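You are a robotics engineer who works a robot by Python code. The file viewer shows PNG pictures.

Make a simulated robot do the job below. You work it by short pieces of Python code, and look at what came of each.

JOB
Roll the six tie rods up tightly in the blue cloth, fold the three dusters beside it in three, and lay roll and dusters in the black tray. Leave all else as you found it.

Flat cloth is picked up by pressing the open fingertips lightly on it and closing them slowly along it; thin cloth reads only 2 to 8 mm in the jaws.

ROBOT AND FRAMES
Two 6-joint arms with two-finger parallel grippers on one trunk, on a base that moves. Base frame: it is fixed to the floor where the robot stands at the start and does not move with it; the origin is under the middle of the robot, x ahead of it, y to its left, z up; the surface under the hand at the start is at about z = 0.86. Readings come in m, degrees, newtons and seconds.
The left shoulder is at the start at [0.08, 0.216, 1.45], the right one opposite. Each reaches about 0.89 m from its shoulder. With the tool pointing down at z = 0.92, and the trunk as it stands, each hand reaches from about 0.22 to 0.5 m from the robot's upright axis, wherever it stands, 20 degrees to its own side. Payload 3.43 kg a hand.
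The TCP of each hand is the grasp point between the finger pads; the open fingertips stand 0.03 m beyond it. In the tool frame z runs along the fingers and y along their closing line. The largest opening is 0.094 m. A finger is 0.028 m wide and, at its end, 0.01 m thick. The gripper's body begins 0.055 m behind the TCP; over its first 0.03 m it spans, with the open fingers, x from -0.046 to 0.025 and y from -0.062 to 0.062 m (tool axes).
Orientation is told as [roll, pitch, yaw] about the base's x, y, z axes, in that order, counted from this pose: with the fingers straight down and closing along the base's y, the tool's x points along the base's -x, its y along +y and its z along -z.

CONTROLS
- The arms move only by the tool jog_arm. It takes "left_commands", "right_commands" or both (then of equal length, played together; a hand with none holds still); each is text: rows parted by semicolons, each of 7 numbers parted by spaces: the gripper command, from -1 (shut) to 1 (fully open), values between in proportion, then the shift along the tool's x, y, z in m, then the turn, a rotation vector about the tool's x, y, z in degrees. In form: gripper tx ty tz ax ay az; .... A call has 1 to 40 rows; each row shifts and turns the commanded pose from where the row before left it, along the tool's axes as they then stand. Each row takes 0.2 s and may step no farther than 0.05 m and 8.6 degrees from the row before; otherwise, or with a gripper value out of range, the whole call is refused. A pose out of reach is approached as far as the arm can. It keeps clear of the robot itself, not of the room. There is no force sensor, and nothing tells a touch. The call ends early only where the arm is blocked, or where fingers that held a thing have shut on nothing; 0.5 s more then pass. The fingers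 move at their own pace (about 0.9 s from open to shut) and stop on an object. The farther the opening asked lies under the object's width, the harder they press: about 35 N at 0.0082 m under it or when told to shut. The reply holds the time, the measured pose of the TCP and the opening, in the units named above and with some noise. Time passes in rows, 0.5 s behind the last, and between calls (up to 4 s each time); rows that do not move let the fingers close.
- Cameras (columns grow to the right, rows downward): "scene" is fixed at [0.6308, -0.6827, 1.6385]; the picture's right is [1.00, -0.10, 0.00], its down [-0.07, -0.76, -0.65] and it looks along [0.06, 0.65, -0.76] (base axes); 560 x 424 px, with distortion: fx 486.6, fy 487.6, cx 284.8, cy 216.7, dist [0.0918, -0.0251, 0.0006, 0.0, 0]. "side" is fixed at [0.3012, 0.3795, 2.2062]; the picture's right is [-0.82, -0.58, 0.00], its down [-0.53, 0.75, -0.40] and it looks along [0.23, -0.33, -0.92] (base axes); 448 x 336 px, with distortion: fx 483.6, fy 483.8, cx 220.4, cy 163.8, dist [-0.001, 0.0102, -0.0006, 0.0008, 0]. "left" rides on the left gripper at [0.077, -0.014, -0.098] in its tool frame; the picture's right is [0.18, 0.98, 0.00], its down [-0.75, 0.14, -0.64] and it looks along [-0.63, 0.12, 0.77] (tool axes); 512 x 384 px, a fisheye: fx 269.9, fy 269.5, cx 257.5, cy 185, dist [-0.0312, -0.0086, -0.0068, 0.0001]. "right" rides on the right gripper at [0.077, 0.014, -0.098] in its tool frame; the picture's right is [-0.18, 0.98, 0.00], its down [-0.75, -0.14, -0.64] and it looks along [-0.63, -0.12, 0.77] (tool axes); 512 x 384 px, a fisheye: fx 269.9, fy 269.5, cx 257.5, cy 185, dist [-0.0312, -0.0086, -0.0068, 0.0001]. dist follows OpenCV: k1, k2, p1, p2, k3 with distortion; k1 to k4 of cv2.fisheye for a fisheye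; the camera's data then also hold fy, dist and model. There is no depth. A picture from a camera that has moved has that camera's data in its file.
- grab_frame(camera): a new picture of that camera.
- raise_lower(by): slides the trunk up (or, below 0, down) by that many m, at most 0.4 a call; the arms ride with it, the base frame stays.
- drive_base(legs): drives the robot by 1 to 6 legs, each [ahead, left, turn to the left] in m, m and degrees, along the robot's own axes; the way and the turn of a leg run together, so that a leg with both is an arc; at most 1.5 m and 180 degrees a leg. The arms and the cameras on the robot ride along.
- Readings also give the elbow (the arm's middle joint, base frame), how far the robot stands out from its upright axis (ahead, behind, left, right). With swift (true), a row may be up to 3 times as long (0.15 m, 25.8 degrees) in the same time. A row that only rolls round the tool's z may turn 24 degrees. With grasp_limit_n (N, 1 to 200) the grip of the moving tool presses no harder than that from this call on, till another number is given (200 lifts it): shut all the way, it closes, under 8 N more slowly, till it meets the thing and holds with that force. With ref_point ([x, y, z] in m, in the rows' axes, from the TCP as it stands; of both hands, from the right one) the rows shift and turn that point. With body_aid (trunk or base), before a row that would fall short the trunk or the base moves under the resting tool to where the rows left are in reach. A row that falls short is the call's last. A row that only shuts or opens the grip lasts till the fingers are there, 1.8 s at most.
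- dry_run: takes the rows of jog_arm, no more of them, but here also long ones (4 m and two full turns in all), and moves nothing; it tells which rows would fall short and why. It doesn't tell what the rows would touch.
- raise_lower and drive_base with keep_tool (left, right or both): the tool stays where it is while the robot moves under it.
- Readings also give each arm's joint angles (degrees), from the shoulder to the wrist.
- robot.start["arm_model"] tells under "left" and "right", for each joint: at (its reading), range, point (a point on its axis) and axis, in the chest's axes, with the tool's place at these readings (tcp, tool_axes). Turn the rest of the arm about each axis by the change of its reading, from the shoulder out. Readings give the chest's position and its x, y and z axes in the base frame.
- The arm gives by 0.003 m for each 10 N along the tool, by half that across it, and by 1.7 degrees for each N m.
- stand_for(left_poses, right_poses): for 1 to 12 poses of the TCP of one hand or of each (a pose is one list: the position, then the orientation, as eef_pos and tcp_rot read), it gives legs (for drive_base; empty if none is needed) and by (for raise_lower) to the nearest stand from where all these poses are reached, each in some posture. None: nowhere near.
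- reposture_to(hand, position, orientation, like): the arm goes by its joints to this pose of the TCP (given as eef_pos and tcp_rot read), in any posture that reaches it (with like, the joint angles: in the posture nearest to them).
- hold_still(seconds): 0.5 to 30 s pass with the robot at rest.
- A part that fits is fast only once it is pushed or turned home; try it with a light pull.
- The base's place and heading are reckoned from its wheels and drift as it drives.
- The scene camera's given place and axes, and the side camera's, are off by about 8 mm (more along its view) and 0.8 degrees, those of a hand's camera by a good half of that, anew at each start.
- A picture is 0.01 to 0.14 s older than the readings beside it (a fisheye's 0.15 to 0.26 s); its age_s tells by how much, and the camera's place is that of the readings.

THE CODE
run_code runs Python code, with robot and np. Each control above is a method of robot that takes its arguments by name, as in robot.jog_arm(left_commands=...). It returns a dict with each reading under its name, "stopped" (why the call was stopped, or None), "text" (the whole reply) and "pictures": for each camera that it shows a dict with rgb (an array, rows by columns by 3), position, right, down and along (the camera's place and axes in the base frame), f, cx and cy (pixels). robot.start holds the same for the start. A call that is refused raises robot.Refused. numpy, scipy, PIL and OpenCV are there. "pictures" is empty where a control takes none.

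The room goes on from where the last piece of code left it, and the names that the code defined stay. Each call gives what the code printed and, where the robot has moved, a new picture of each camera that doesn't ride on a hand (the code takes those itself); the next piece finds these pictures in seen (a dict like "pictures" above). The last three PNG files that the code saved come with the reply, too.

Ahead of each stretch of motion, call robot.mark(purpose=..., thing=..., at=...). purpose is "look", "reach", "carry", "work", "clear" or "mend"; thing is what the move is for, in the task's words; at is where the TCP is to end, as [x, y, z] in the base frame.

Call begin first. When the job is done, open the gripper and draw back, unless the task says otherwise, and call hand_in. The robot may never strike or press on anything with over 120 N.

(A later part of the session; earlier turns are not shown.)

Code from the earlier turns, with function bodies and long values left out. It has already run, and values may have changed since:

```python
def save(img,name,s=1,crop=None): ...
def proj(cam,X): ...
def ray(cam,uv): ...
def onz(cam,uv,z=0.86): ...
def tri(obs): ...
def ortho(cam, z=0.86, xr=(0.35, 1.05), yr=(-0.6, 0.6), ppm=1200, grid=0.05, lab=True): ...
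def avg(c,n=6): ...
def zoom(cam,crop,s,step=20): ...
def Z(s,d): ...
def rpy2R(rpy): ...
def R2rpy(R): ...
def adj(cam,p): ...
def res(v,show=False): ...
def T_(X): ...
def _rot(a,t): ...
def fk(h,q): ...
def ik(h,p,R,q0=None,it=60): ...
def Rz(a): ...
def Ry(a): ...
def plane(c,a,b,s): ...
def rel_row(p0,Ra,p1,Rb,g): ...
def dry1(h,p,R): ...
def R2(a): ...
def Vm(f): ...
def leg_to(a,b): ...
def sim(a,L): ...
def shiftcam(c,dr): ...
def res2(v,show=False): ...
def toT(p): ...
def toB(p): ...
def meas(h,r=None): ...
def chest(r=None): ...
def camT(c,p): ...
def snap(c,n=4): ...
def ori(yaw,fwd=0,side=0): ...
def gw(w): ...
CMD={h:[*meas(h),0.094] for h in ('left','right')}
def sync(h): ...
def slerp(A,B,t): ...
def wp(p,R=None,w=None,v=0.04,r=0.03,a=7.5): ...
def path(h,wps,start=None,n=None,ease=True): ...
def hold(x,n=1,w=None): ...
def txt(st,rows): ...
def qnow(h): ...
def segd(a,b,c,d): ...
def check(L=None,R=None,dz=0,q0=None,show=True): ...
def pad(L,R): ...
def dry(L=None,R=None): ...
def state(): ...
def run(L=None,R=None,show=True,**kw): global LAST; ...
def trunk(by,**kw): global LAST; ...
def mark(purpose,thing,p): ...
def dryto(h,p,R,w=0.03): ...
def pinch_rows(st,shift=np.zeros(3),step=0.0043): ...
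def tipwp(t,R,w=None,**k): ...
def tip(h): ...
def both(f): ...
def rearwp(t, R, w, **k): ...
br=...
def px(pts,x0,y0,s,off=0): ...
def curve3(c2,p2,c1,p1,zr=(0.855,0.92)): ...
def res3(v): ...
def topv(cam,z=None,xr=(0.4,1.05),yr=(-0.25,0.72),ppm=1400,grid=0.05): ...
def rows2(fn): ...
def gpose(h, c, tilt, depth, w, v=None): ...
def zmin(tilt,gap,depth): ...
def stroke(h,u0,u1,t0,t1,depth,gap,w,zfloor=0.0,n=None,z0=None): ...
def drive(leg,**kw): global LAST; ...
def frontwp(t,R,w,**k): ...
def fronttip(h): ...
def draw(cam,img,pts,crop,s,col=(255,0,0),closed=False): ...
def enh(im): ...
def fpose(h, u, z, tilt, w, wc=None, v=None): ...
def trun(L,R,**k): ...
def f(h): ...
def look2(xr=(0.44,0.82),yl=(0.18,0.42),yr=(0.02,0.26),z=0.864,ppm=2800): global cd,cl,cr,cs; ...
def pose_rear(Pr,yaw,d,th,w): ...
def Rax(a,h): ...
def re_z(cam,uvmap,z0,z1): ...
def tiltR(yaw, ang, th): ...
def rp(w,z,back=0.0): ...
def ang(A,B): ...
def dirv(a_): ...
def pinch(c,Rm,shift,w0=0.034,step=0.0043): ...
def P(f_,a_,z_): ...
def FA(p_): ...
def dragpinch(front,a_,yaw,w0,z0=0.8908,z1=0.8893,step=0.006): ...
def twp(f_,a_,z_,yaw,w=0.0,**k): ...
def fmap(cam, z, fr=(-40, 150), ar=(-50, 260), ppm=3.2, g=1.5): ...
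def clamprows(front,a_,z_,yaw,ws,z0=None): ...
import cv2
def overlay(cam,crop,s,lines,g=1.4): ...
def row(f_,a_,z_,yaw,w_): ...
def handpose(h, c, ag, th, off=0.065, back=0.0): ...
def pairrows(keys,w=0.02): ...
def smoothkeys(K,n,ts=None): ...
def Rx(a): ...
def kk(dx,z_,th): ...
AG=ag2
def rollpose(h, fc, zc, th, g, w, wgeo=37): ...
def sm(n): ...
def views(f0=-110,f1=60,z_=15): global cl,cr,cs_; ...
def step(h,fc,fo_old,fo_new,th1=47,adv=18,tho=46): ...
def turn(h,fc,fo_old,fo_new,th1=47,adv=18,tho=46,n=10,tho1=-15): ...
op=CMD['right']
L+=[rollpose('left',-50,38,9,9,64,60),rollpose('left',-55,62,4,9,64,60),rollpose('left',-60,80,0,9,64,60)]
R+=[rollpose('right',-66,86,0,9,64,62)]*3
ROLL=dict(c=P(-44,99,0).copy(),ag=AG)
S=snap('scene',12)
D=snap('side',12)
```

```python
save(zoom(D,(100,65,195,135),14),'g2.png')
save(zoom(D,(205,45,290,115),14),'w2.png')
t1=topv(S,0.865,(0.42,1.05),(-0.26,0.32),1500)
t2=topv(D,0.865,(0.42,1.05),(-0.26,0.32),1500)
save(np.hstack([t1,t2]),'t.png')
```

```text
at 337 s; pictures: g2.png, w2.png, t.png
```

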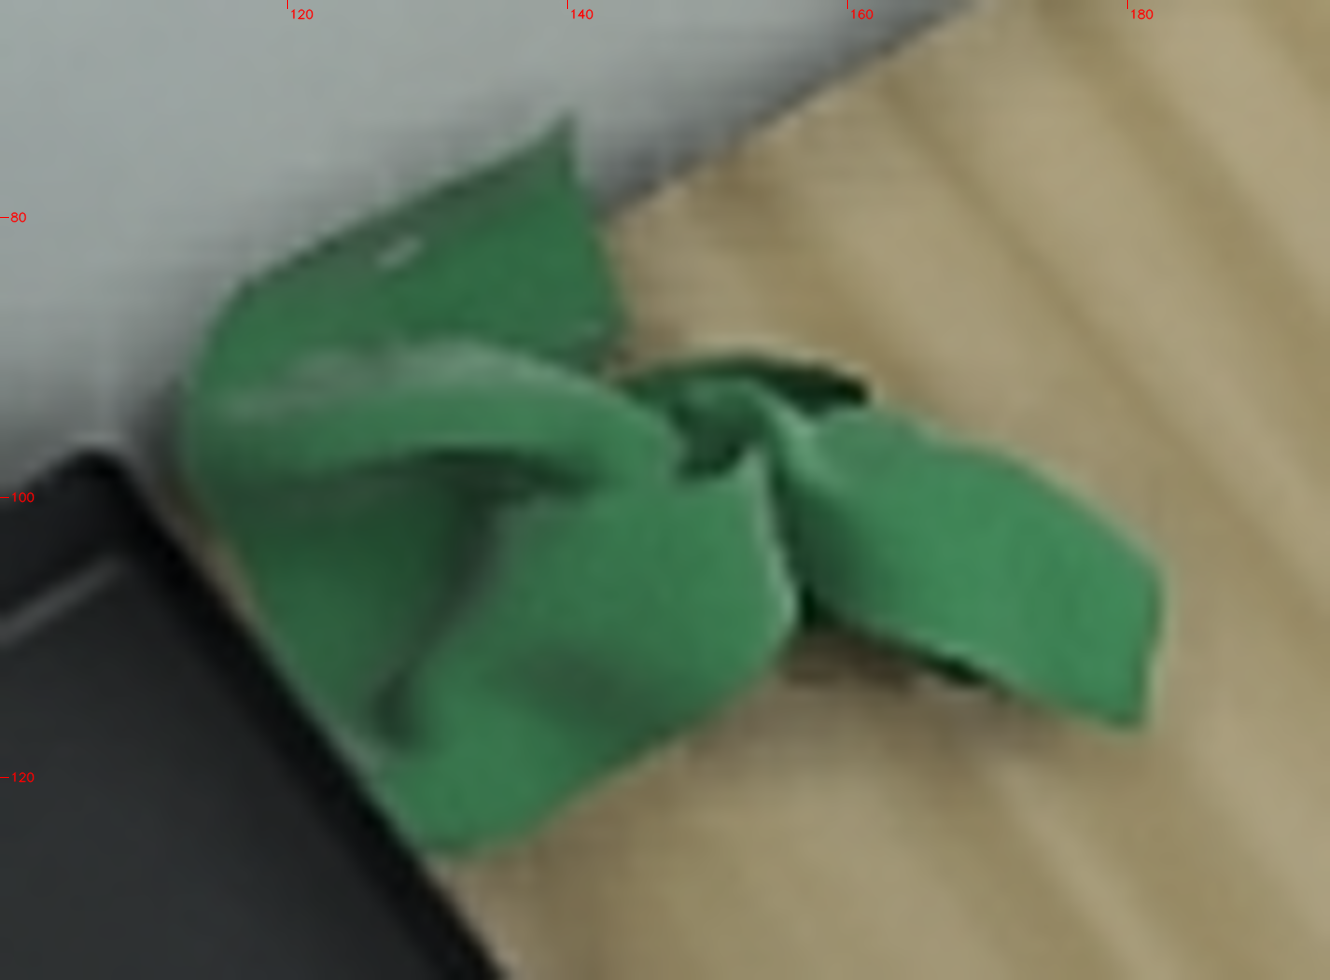

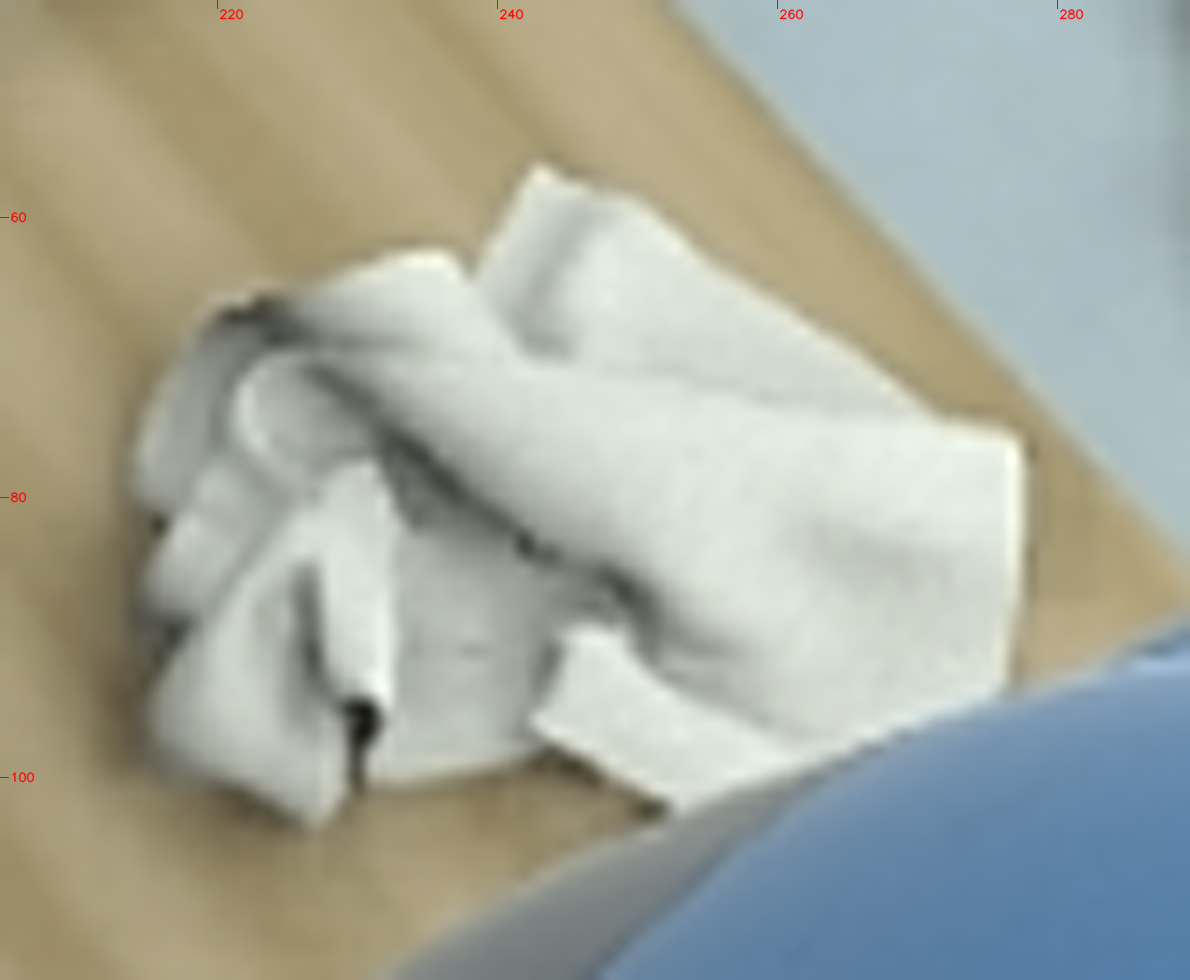

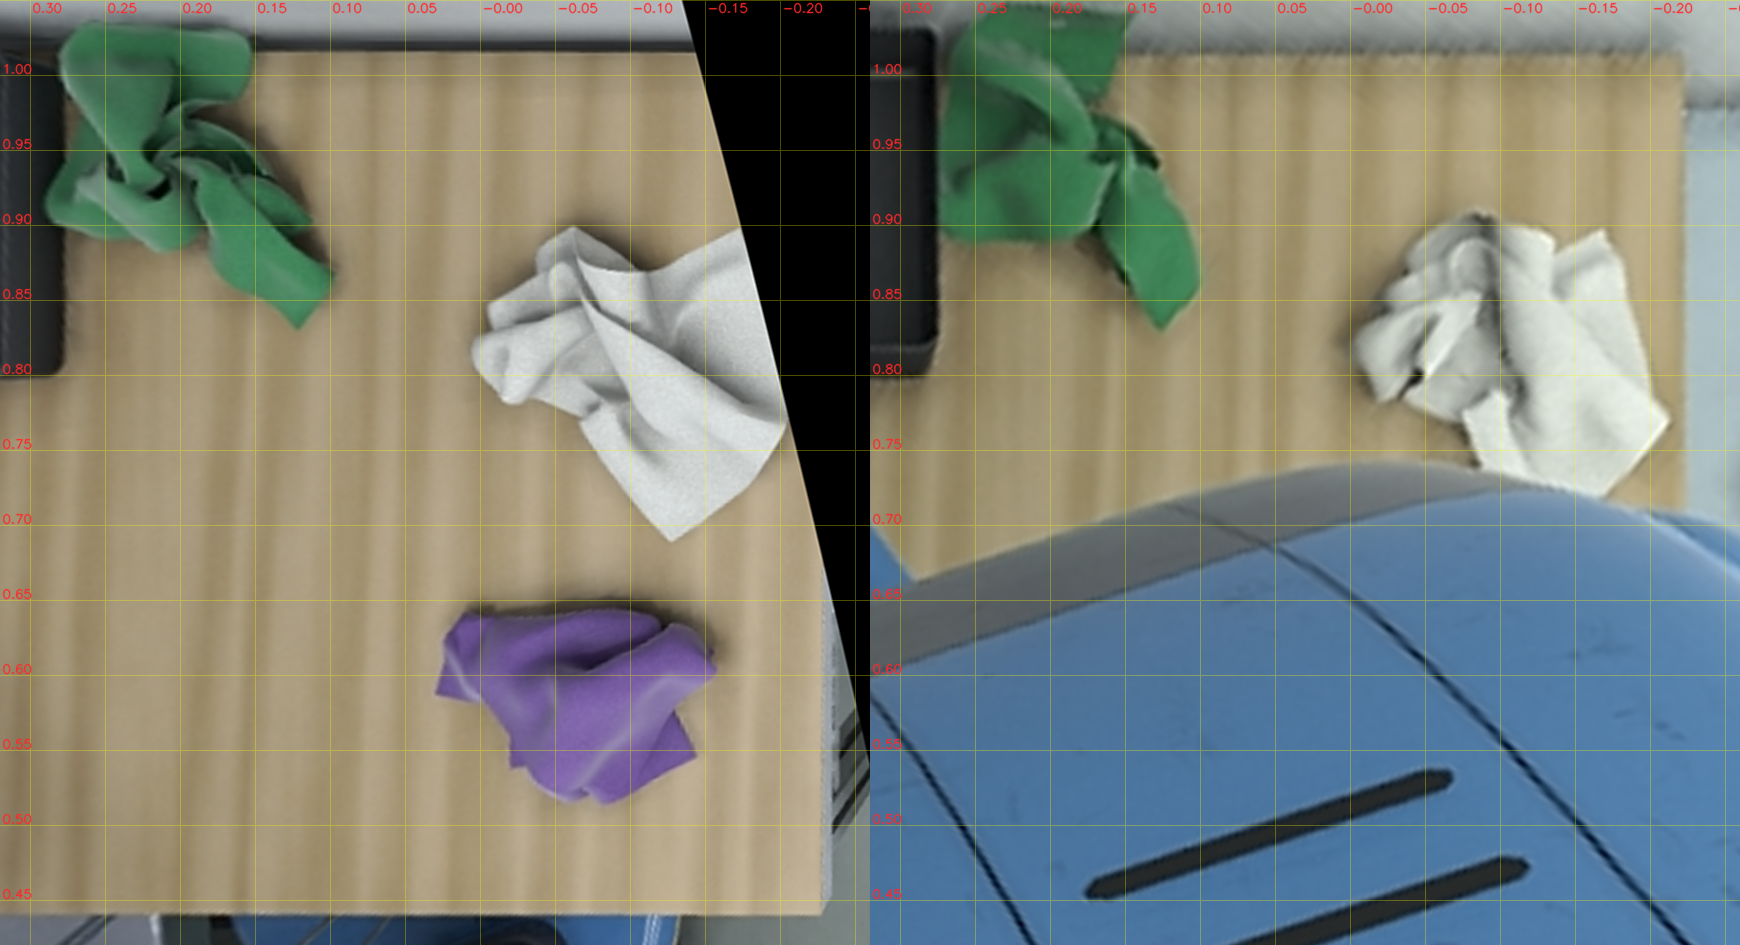

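```python
mark('reach','purple duster',np.array([0.56,-0.13,0.89]))
drive([-0.103,-0.191,-20]); sync('left'); sync('right')
CMD['left'][2]=0.064; CMD['right'][2]=0.064
L=path('left',[wp([0.60,0.075,0.995],ori(0,8),0.04,v=0.04)],n=8)
R=path('right',[wp([0.545,-0.14,0.995],ori(30,8),0.04,v=0.04)],n=8)
check(L,R)
```

```text
left [0.5824 0.2073 0.9628] rpy [  0.2   0.1 -90.4] w 0.0635 err mm [ -23.4 -369.2    0.8] deg 20.3 q [ -21.    9.   91.   -0. -100.  -68.]
right [0.5756 0.0771 0.9682] rpy [-0.4 -0.2 89.6] w 0.0642 err mm [ -68.8 -375.2    0.2] deg 20.3 q [ -22.    9.   93.    0. -101.  -69.]
t 339.3 chest [0.114 0.146 1.5  ]
left n 14 margins [ 70.  76.  56. 159.  15. 107.] bad [] maxstep 8 q end [-37.  19.  83.  -5. -95.  37.]
right n 14 margins [ 87.  63.  36. 162.  14. 105.] bad [] maxstep 4 q end [  12.   -3.  111.    2. -100.  -42.]
arm clearance 0.035 at row 0
at 339 s; pictures: scene, side
```

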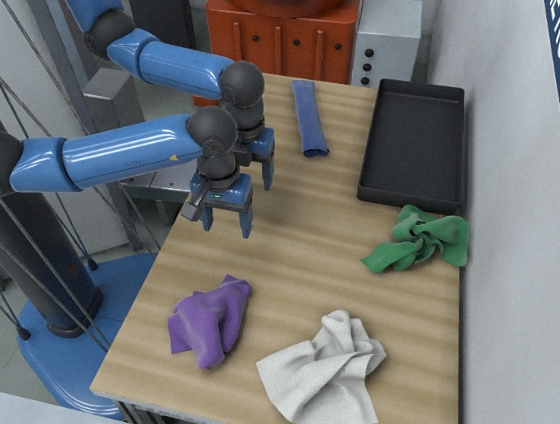

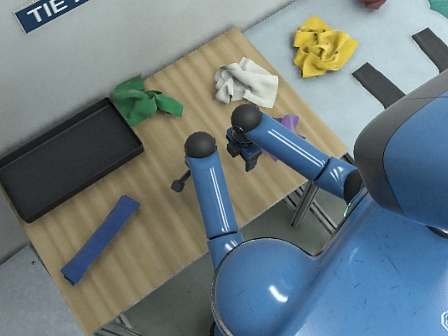

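```python
cl=snap('left',3); cr=snap('right',3); D=snap('side',8)
save(np.hstack([br(cl['rgb'],1.2),br(cr['rgb'],1.2)]),'hands.png',1.8)
save(np.hstack([topv(cl,0.861,(0.40,0.95),(-0.26,0.35),1400),topv(cr,0.861,(0.40,0.95),(-0.26,0.35),1400)]),'t.png')
```

```text
at 339 s; pictures: hands.png, t.png
```

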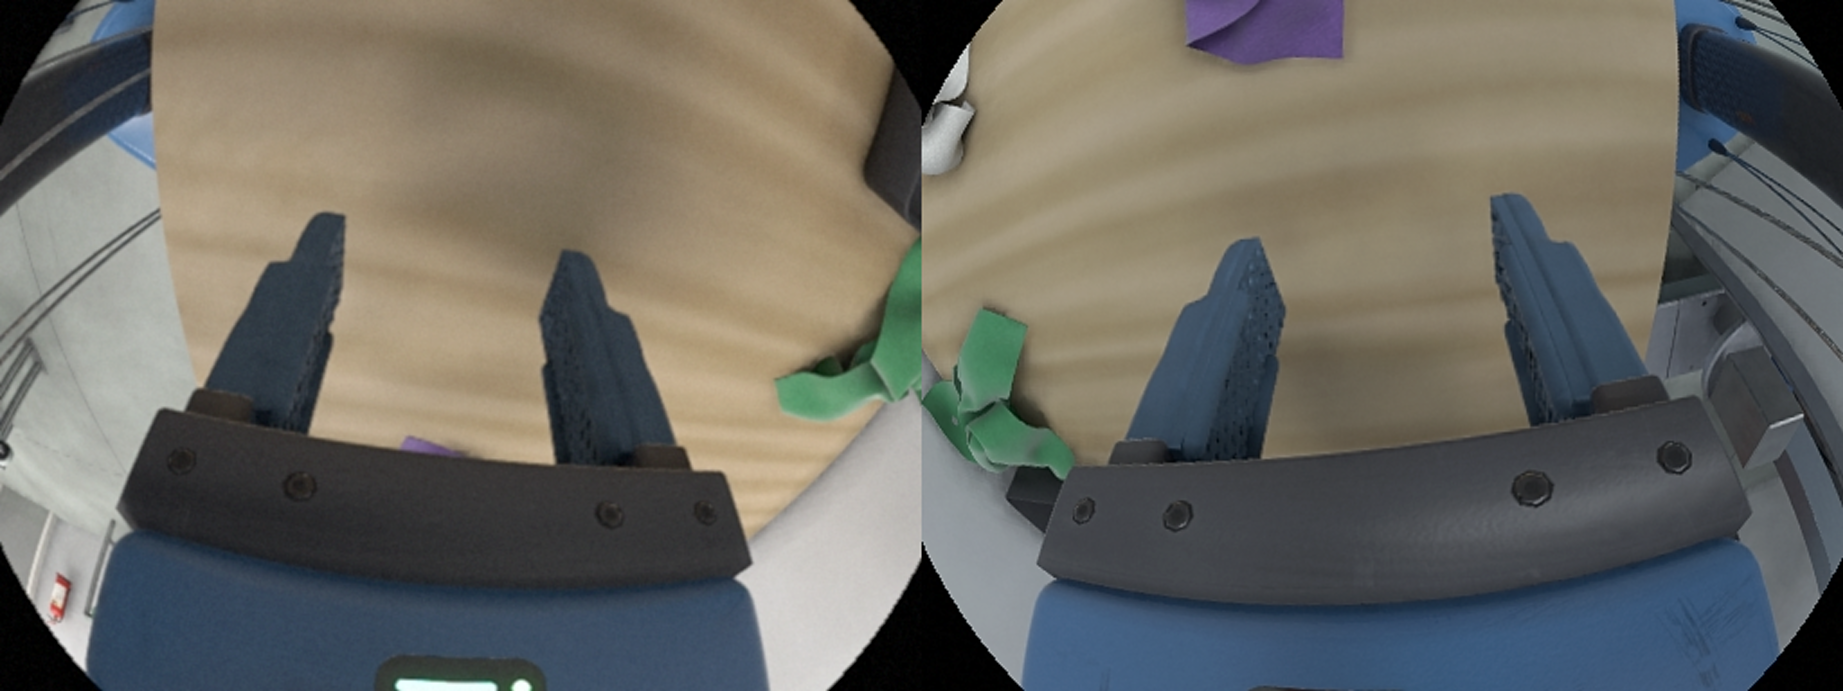

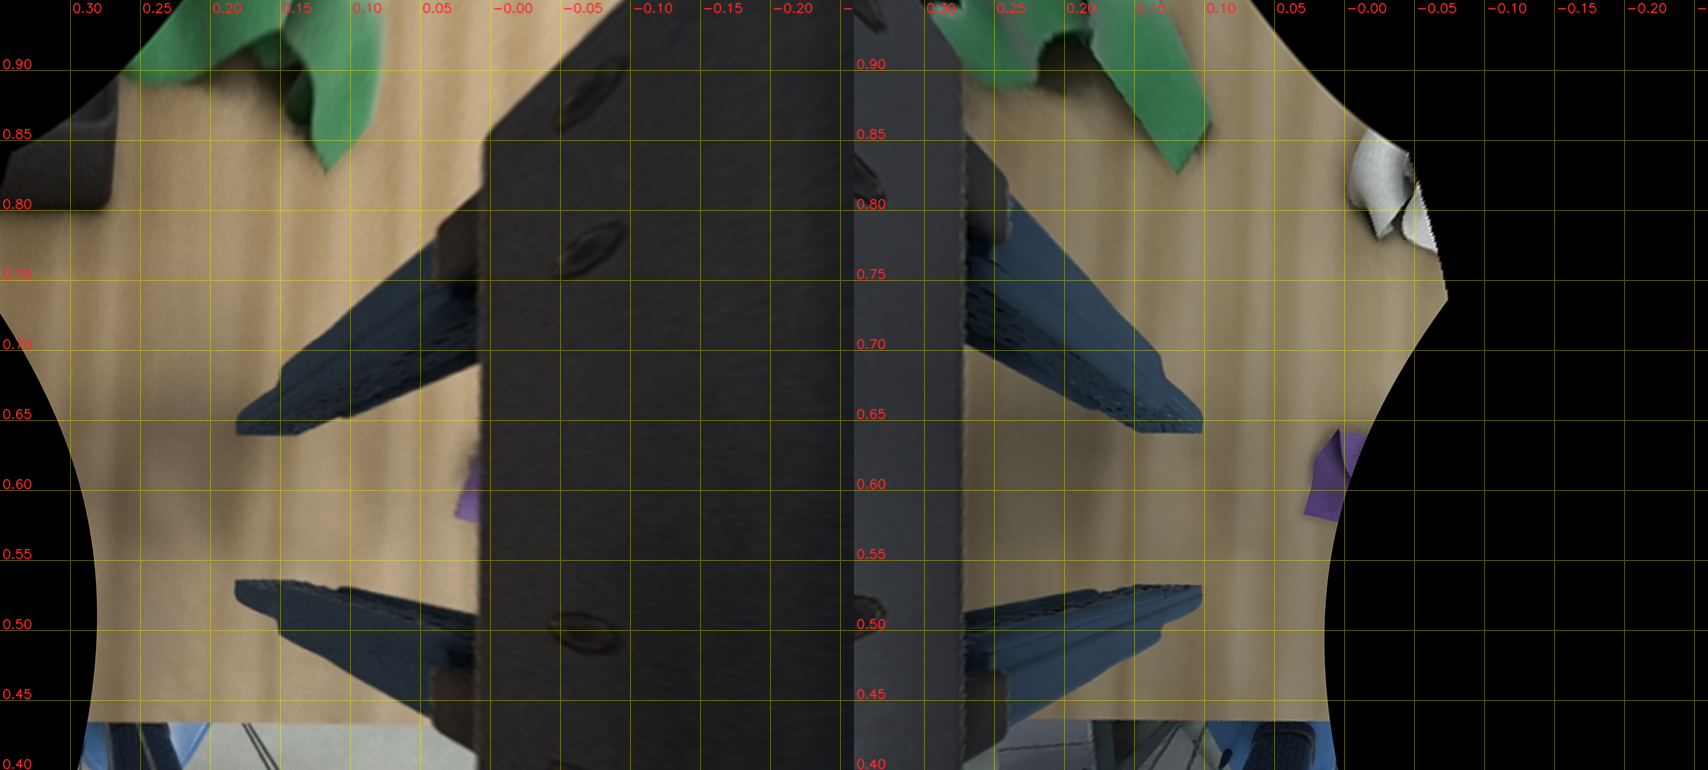

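```python
L=path('left',[wp([0.595,0.04,0.98],ori(-90),0.036,v=0.04)],n=7)
R=path('right',[wp([0.565,-0.02,0.985],ori(95),0.05,v=0.04),wp([0.55,-0.13,0.98],ori(100),0.036,v=0.04)],n=7)
check(L,R)
r=run(L,R,grasp_limit_n=40)
cl=snap('left',3); cr=snap('right',3)
save(br(cl['rgb'],1.25),'l.png',2.6); save(br(cr['rgb'],1.25),'r.png',2.6)
save(np.hstack([topv(cl,0.862,(0.48,0.70),(-0.2,0.08),3200,0.02),topv(cr,0.862,(0.48,0.70),(-0.2,0.08),3200,0.02)]),'t.png')
```

```text
left n 7 margins [ 69.  76.  57. 164.  15. 105.] bad [] maxstep 5 q end [-38.  26.  70.   0. -96. -51.]
right n 7 margins [ 88.  68.  43. 164.   9.  62.] bad [] maxstep 7 q end [   9.    2.  103.   -0. -105. -110.]
arm clearance 0.030 at row 0
left joints allow a turn about the tool's z of: [120.0, -220.0]
right joints allow a turn about the tool's z of: [280.0, -60.0]
left [0.5965 0.0415 0.9799] rpy [ -0.3  -0.1 -89.9] w 0.0357 err mm [ 1.5  1.5 -0.1] deg 0.3 q [-38.  26.  70.   0. -96. -51.]
right [ 0.5506 -0.129   0.9793] rpy [-0.1  0.  99.7] w 0.0376 err mm [ 0.6  1.  -0.7] deg 0.3 q [   9.    1.  104.    0. -105. -109.]
t 341.1 chest [0.116 0.148 1.5  ]
at 341 s; pictures: scene, side, l.png, r.png, t.png
```

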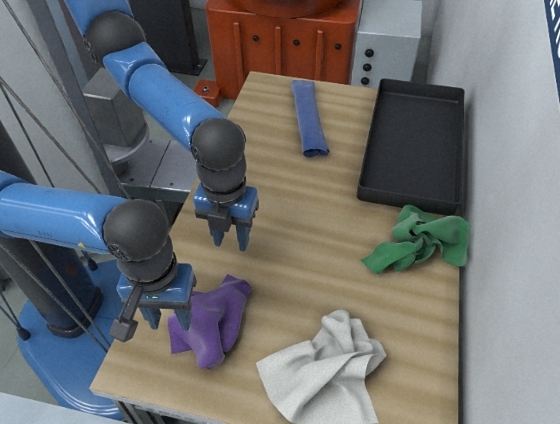

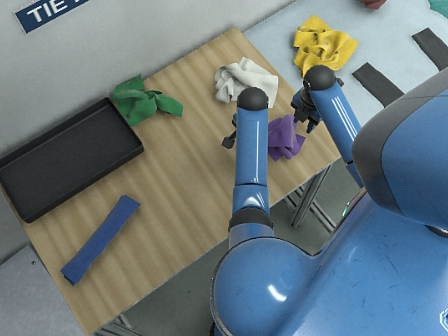

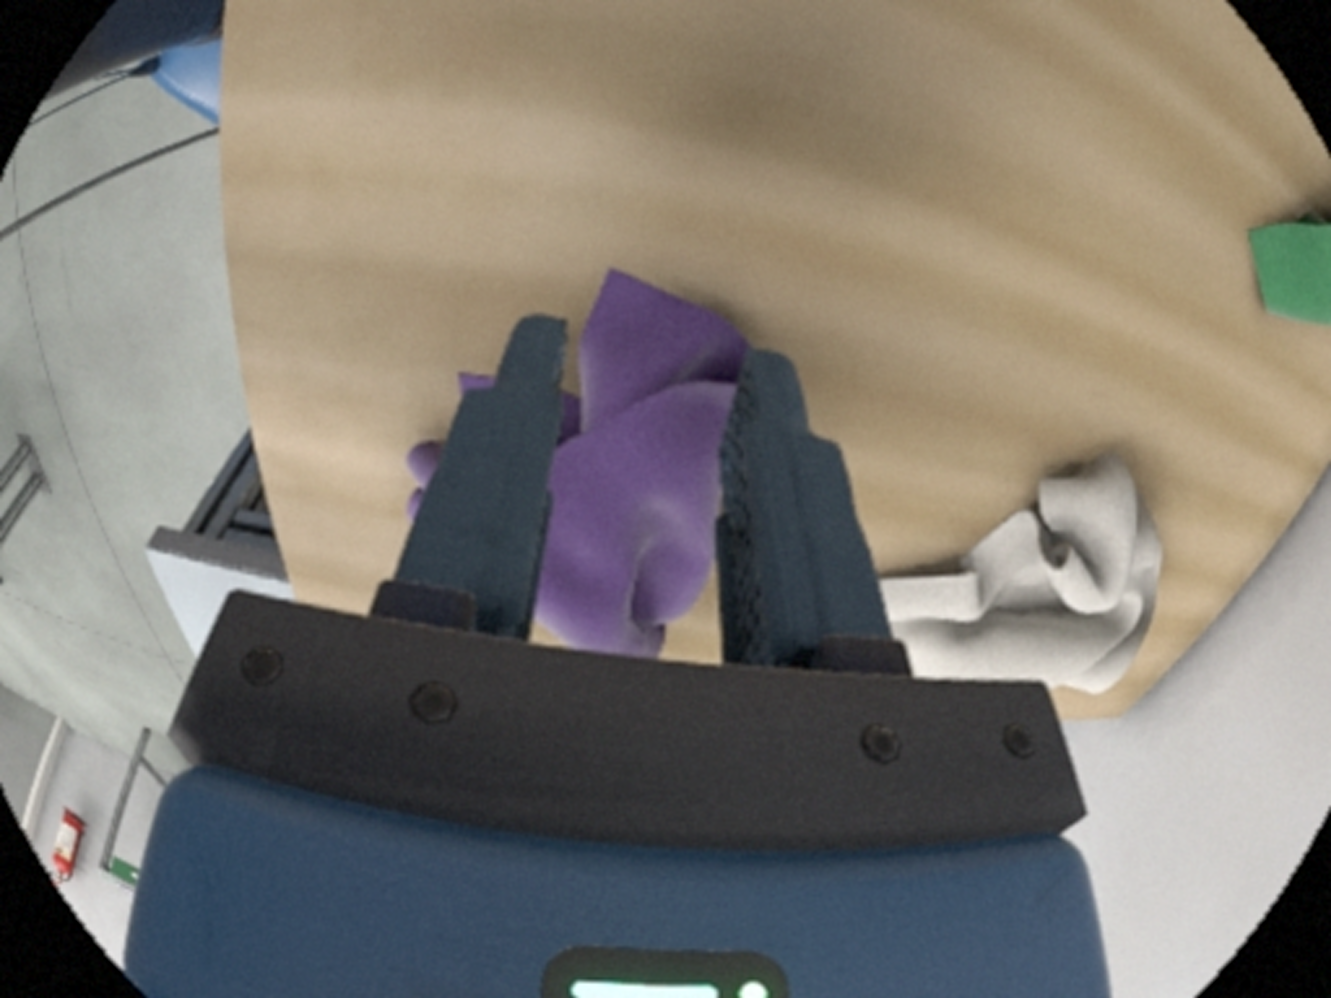

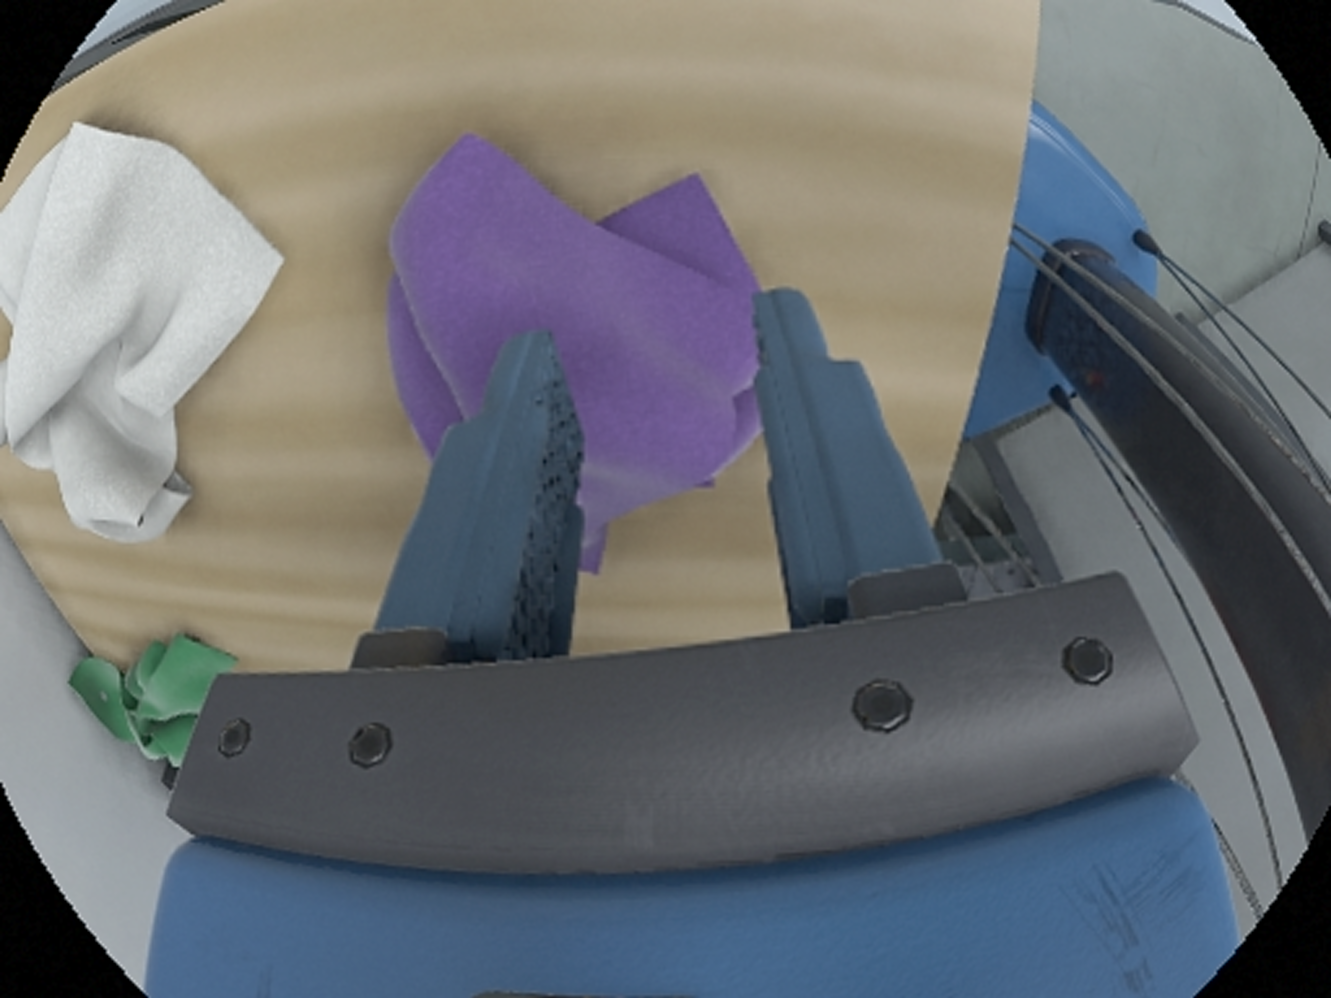

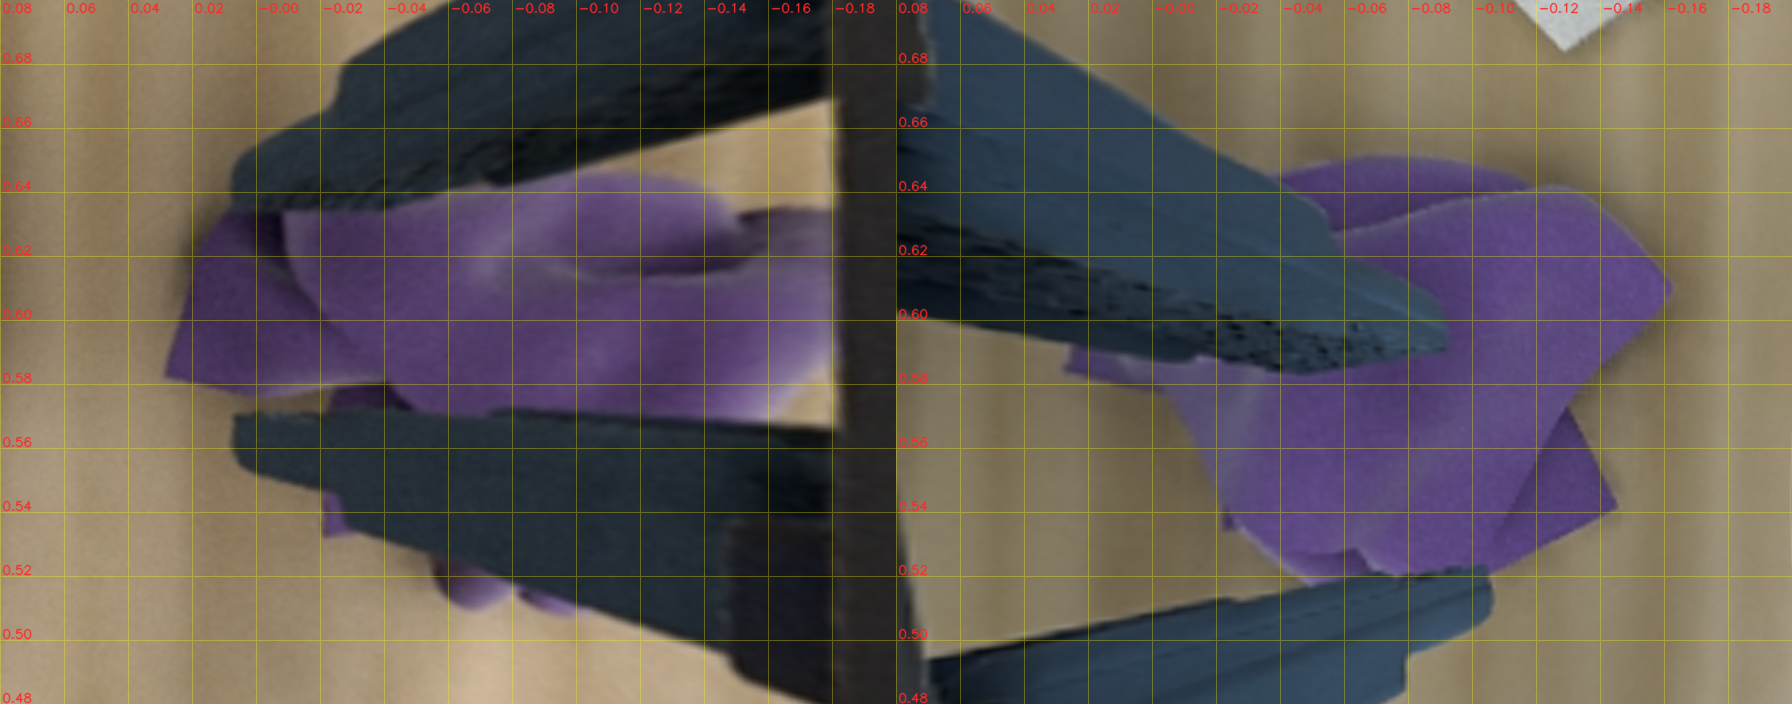

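```python
cl=snap('left',10); cr=snap('right',10); D=snap('side',10)
def enh(im,crop,s,lo=20,hi=170):
    x0,y0,x1,y1=crop
    a_=np.clip((im[y0:y1,x0:x1].astype(float)-lo)/(hi-lo),0,1)**0.9*255
    return cv2.resize(a_.astype(np.uint8),None,fx=s,fy=s,interpolation=cv2.INTER_CUBIC)
save(enh(cl['rgb'],(150,90,310,260),6,10,150),'l.png')
save(enh(cr['rgb'],(140,40,310,230),6,30,190),'r.png')
save(enh(D['rgb'],(260,105,315,168),16,30,200),'d.png')
```

```text
at 341 s; pictures: l.png, r.png, d.png
```

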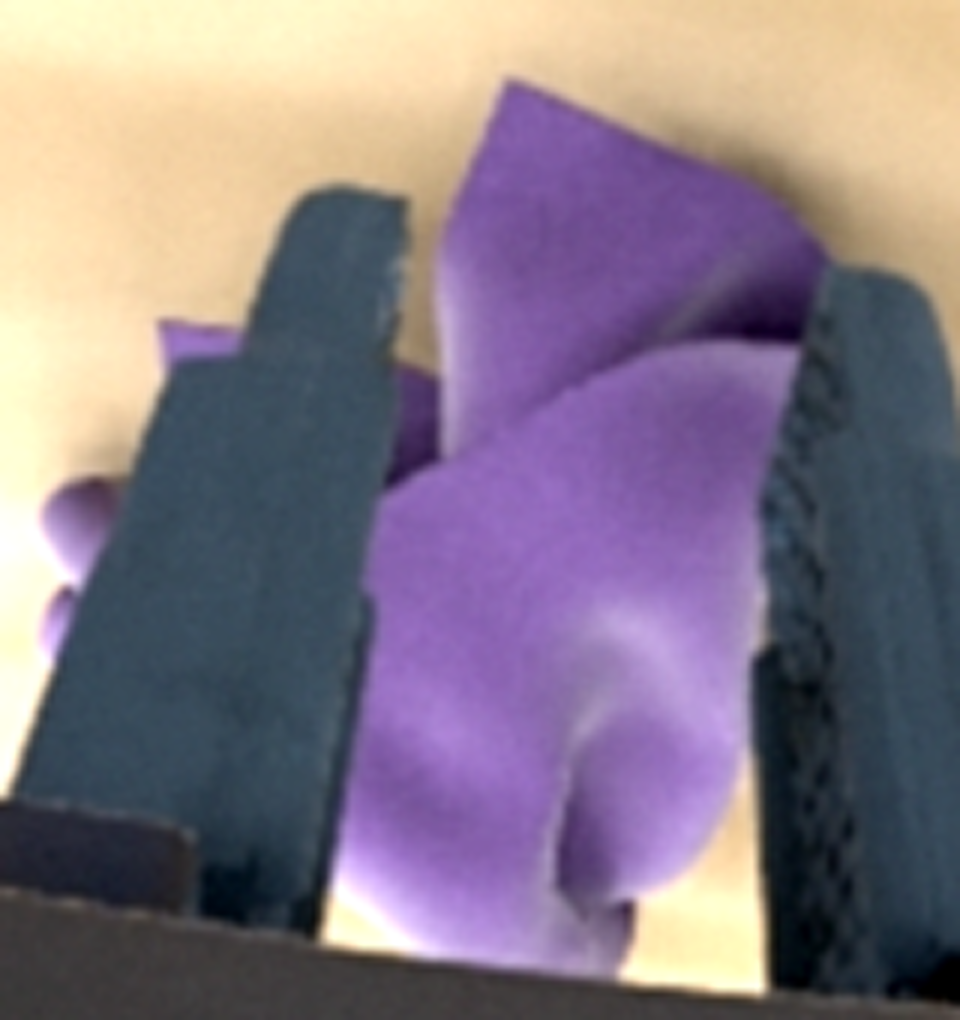

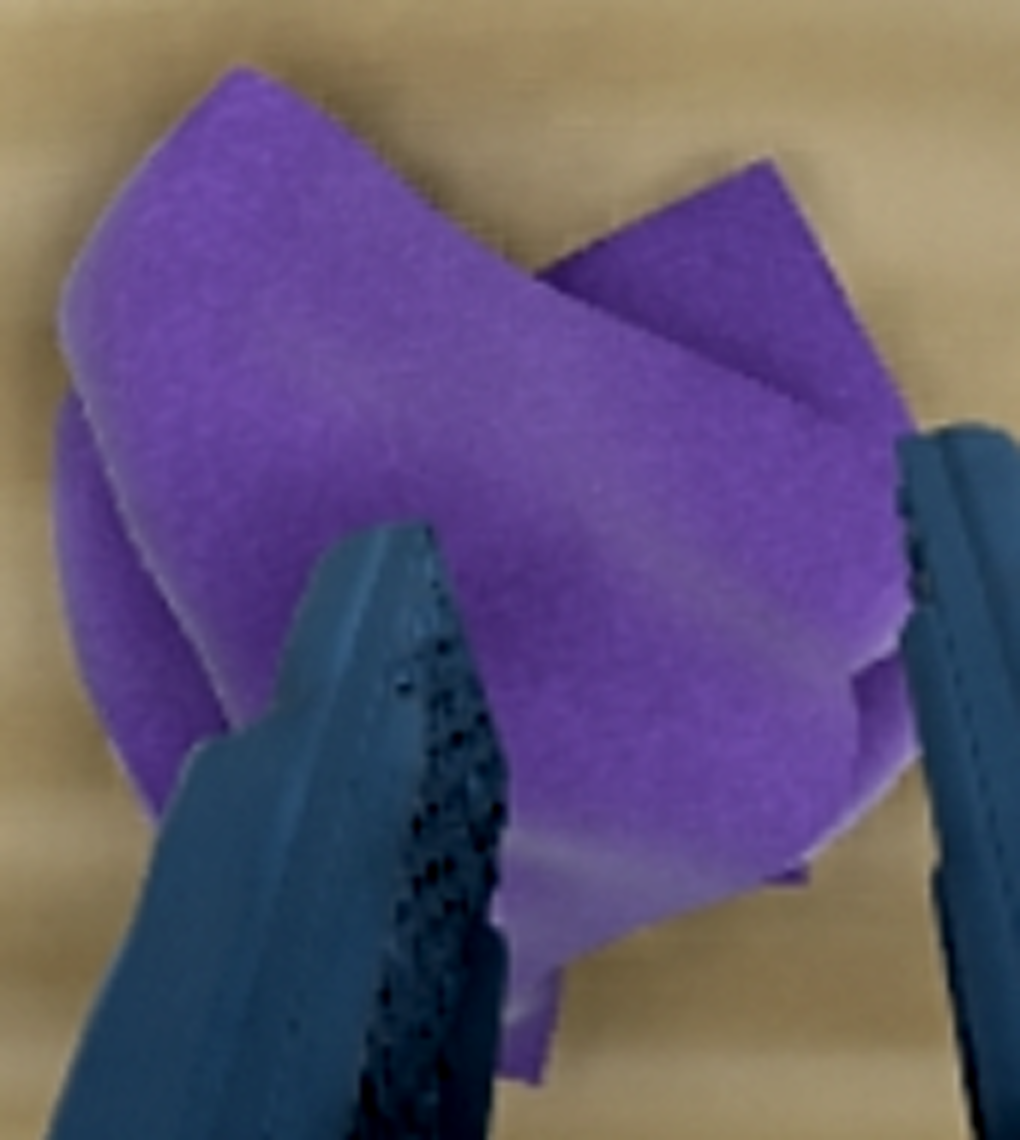

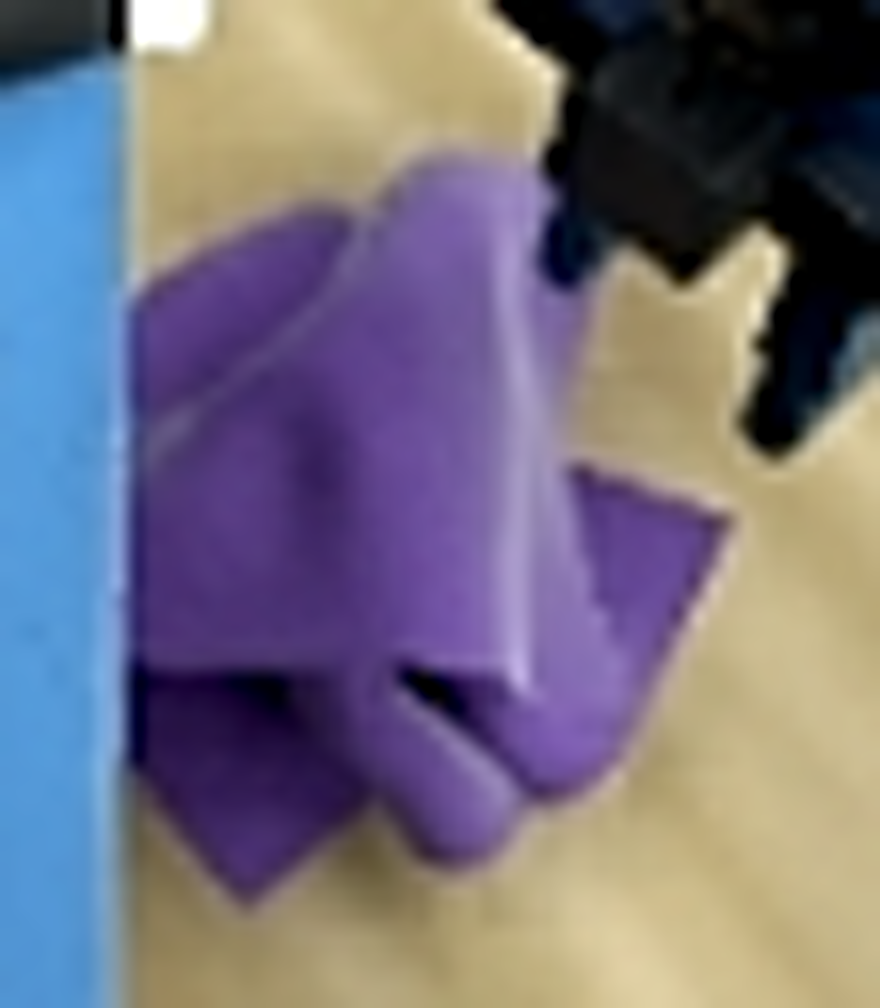

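```python
def U(deg): return np.array([np.cos(np.radians(deg)),np.sin(np.radians(deg)),0.])
def cpose(C,e,side,yaw,w0=36,out=7,ov=20):
    # C corner, e: direction (deg) of the edge along which the jaws close, side=+1: cloth lies to the left of e
    c=np.array([C[0],C[1],0.])+U(e)*(out+w0/2)/1000+U(e+90*side)*(ov-14)/1000
    return dict(c=c,e=e,R=ori(yaw),w0=w0/1000,yaw=yaw)
def at(g,z): return np.array([g['c'][0],g['c'][1],z])
def closerows(g,z=0.8886,step=0.0045,move='outer'):
    n=int(np.ceil(g['w0']/step)); out=[]
    for i in range(1,n+1):
        w_=g['w0']*(1-i/n); wl=g['w0']*(1-max(i-1,0)/n)     # the jaws lag a row behind
        sh={'outer':1,'both':0,'inner':-1}[move]*(g['w0']-wl)/2
        out.append([at(g,z)+U(g['e'])*sh,g['R'],w_])
    out.append([at(g,z)+U(g['e'])*{'outer':1,'both':0,'inner':-1}[move]*(g['w0']-0.003)/2,g['R'],0.0])
    return out
gl=cpose((0.582,0.029),-16,-1,-106); gr=cpose((0.542,-0.145),117,-1,27)
print(gl['c'],gr['c'])
mark('reach','purple duster',at(gl,0.889))
L=path('left',[wp(at(gl,0.925),gl['R'],gl['w0'],v=0.02)],n=5)
R=path('right',[wp(at(gr,0.96),ori(50),gr['w0'],v=0.03,a=16),wp(at(gr,0.925),gr['R'],gr['w0'],v=0.02,a=16)],n=5)
print([round(ang(R[i][1],R[i+1][1]),1) for i in range(len(R)-1)] if True else '')
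check(L,R)
```

```text
[0.6044 0.0163 0.    ] [ 0.536 -0.12   0.   ]
[np.float64(15.3), np.float64(15.3), np.float64(15.3), np.float64(13.3), np.float64(6.3)]
left n 6 margins [ 67.  92.  47. 164.  21. 106.] bad [] maxstep 6 q end [-40.  32.  49.  -0. -81. -66.]
right n 6 margins [ 98.  64.  43. 164.  10.  70.] bad [] maxstep 16 q end [  8.  -2.  97.   0. -96. -36.]
arm clearance 0.032 at row 5
at 341 s; pictures: none, as the robot has not moved
```

```python
R=path('right',[wp(at(gr,0.955),ori(48),gr['w0'],v=0.03,a=8.2),wp(at(gr,0.922),gr['R'],gr['w0'],v=0.02,a=8.2)])
L=path('left',[wp(at(gl,0.922),gl['R'],gl['w0'],v=0.02)],n=len(R))
print(len(R))
r=run(L,R)
def feet(cam,g,z=0.862):
    ls=[]
    for s_ in (-1,1):
        q=[at(g,z)+U(g['e'])*s_*(g['w0']/2+d_)+U(g['e']+90)*t_ for d_,t_ in ((0,-.014),(0,.014),(.011,.014),(.011,-.014),(0,-.014))]
        ls.append((q,(255,255,0)))
    return overlay(cam,(60,0,450,280),2.4,ls,1.25)
def showfeet(gl,gr,z=0.862):
    global cl,cr
    cl=snap('left',3); cr=snap('right',3)
    save(np.hstack([feet(cl,gl,z),feet(cr,gr,z)]),'hands.png')
showfeet(gl,gr)
```

```text
10
left joints allow a turn about the tool's z of: [100.0, -230.0]
right joints allow a turn about the tool's z of: [200.0, -130.0]
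left [0.6056 0.0176 0.9217] rpy [  -0.3   -0.  -105.9] w 0.0357 err mm [ 1.2  1.2 -0.3] deg 0.3 q [-40.  33.  48.   0. -81. -66.]
right [ 0.537  -0.1184  0.9213] rpy [-0.1  0.1 27.1] w 0.0376 err mm [ 1.   1.6 -0.7] deg 0.2 q [  8.  -2.  96.  -0. -95. -35.]
t 343.4 chest [0.116 0.148 1.5  ]
at 343 s; pictures: scene, side, hands.png
```

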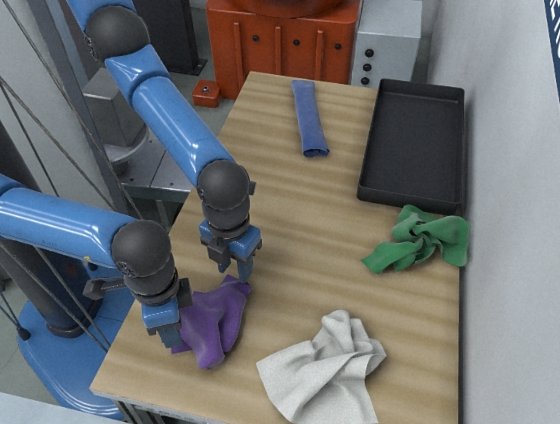

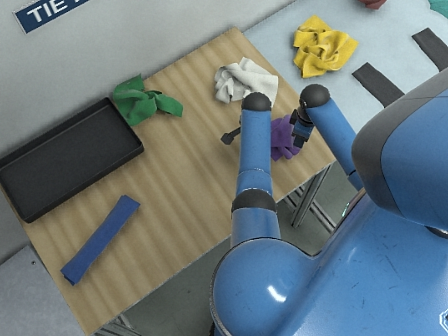

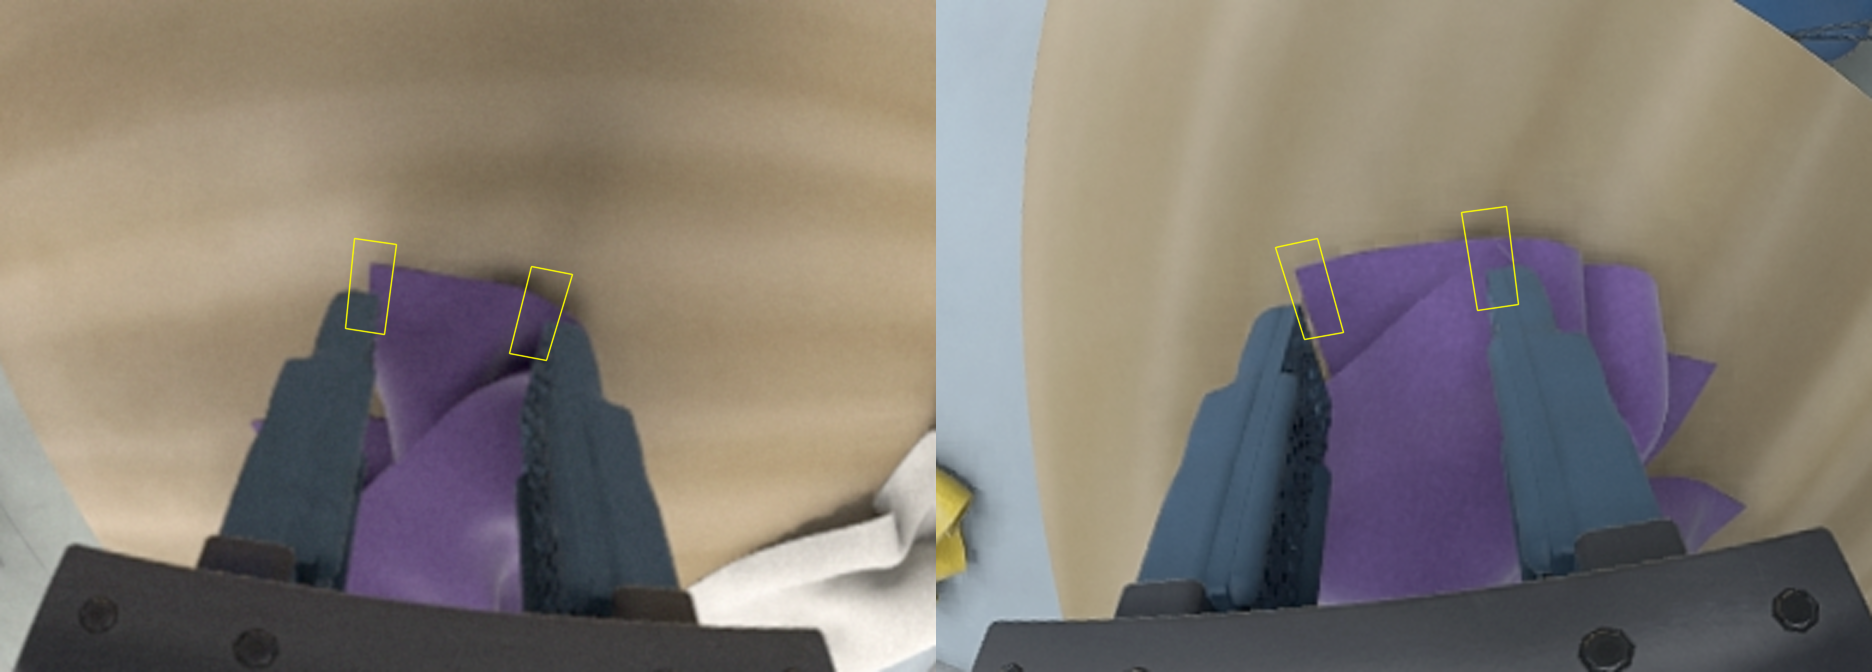

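```python
def pinch2(gl,gr,z=0.8886,lim=20,move='outer',ndown=4):
    L=R=None
    if gl is not None: L=path('left',[wp(at(gl,z),gl['R'],gl['w0'],v=0.03)],n=ndown)+closerows(gl,z,move=move)
    if gr is not None: R=path('right',[wp(at(gr,z),gr['R'],gr['w0'],v=0.03)],n=ndown)+closerows(gr,z,move=move)
    return run(L,R,grasp_limit_n=lim)
r=pinch2(gl,gr)
def hands(g=1.25):
    global cl,cr
    cl=snap('left',2); cr=snap('right',2)
    save(np.hstack([br(cl['rgb'],g),br(cr['rgb'],g)]),'hands.png',1.8)
hands()
```

```text
left joints allow a turn about the tool's z of: [100.0, -240.0]
right joints allow a turn about the tool's z of: [200.0, -140.0]
left [0.6213 0.0118 0.8921] rpy [   0.3   -0.2 -106. ] w 0.0027 err mm [ 1.1 -0.   3.5] deg 0.4 q [-39.  44.  21.   0. -64. -67.]
right [ 0.5309 -0.1047  0.8937] rpy [-0.2 -0.3 27.2] w 0.0023 err mm [2.4 0.6 5.1] deg 0.4 q [  6.  -2.  92.   0. -90. -33.]
t 347.4 chest [0.113 0.149 1.5  ]
at 347 s; pictures: scene, side, hands.png
```

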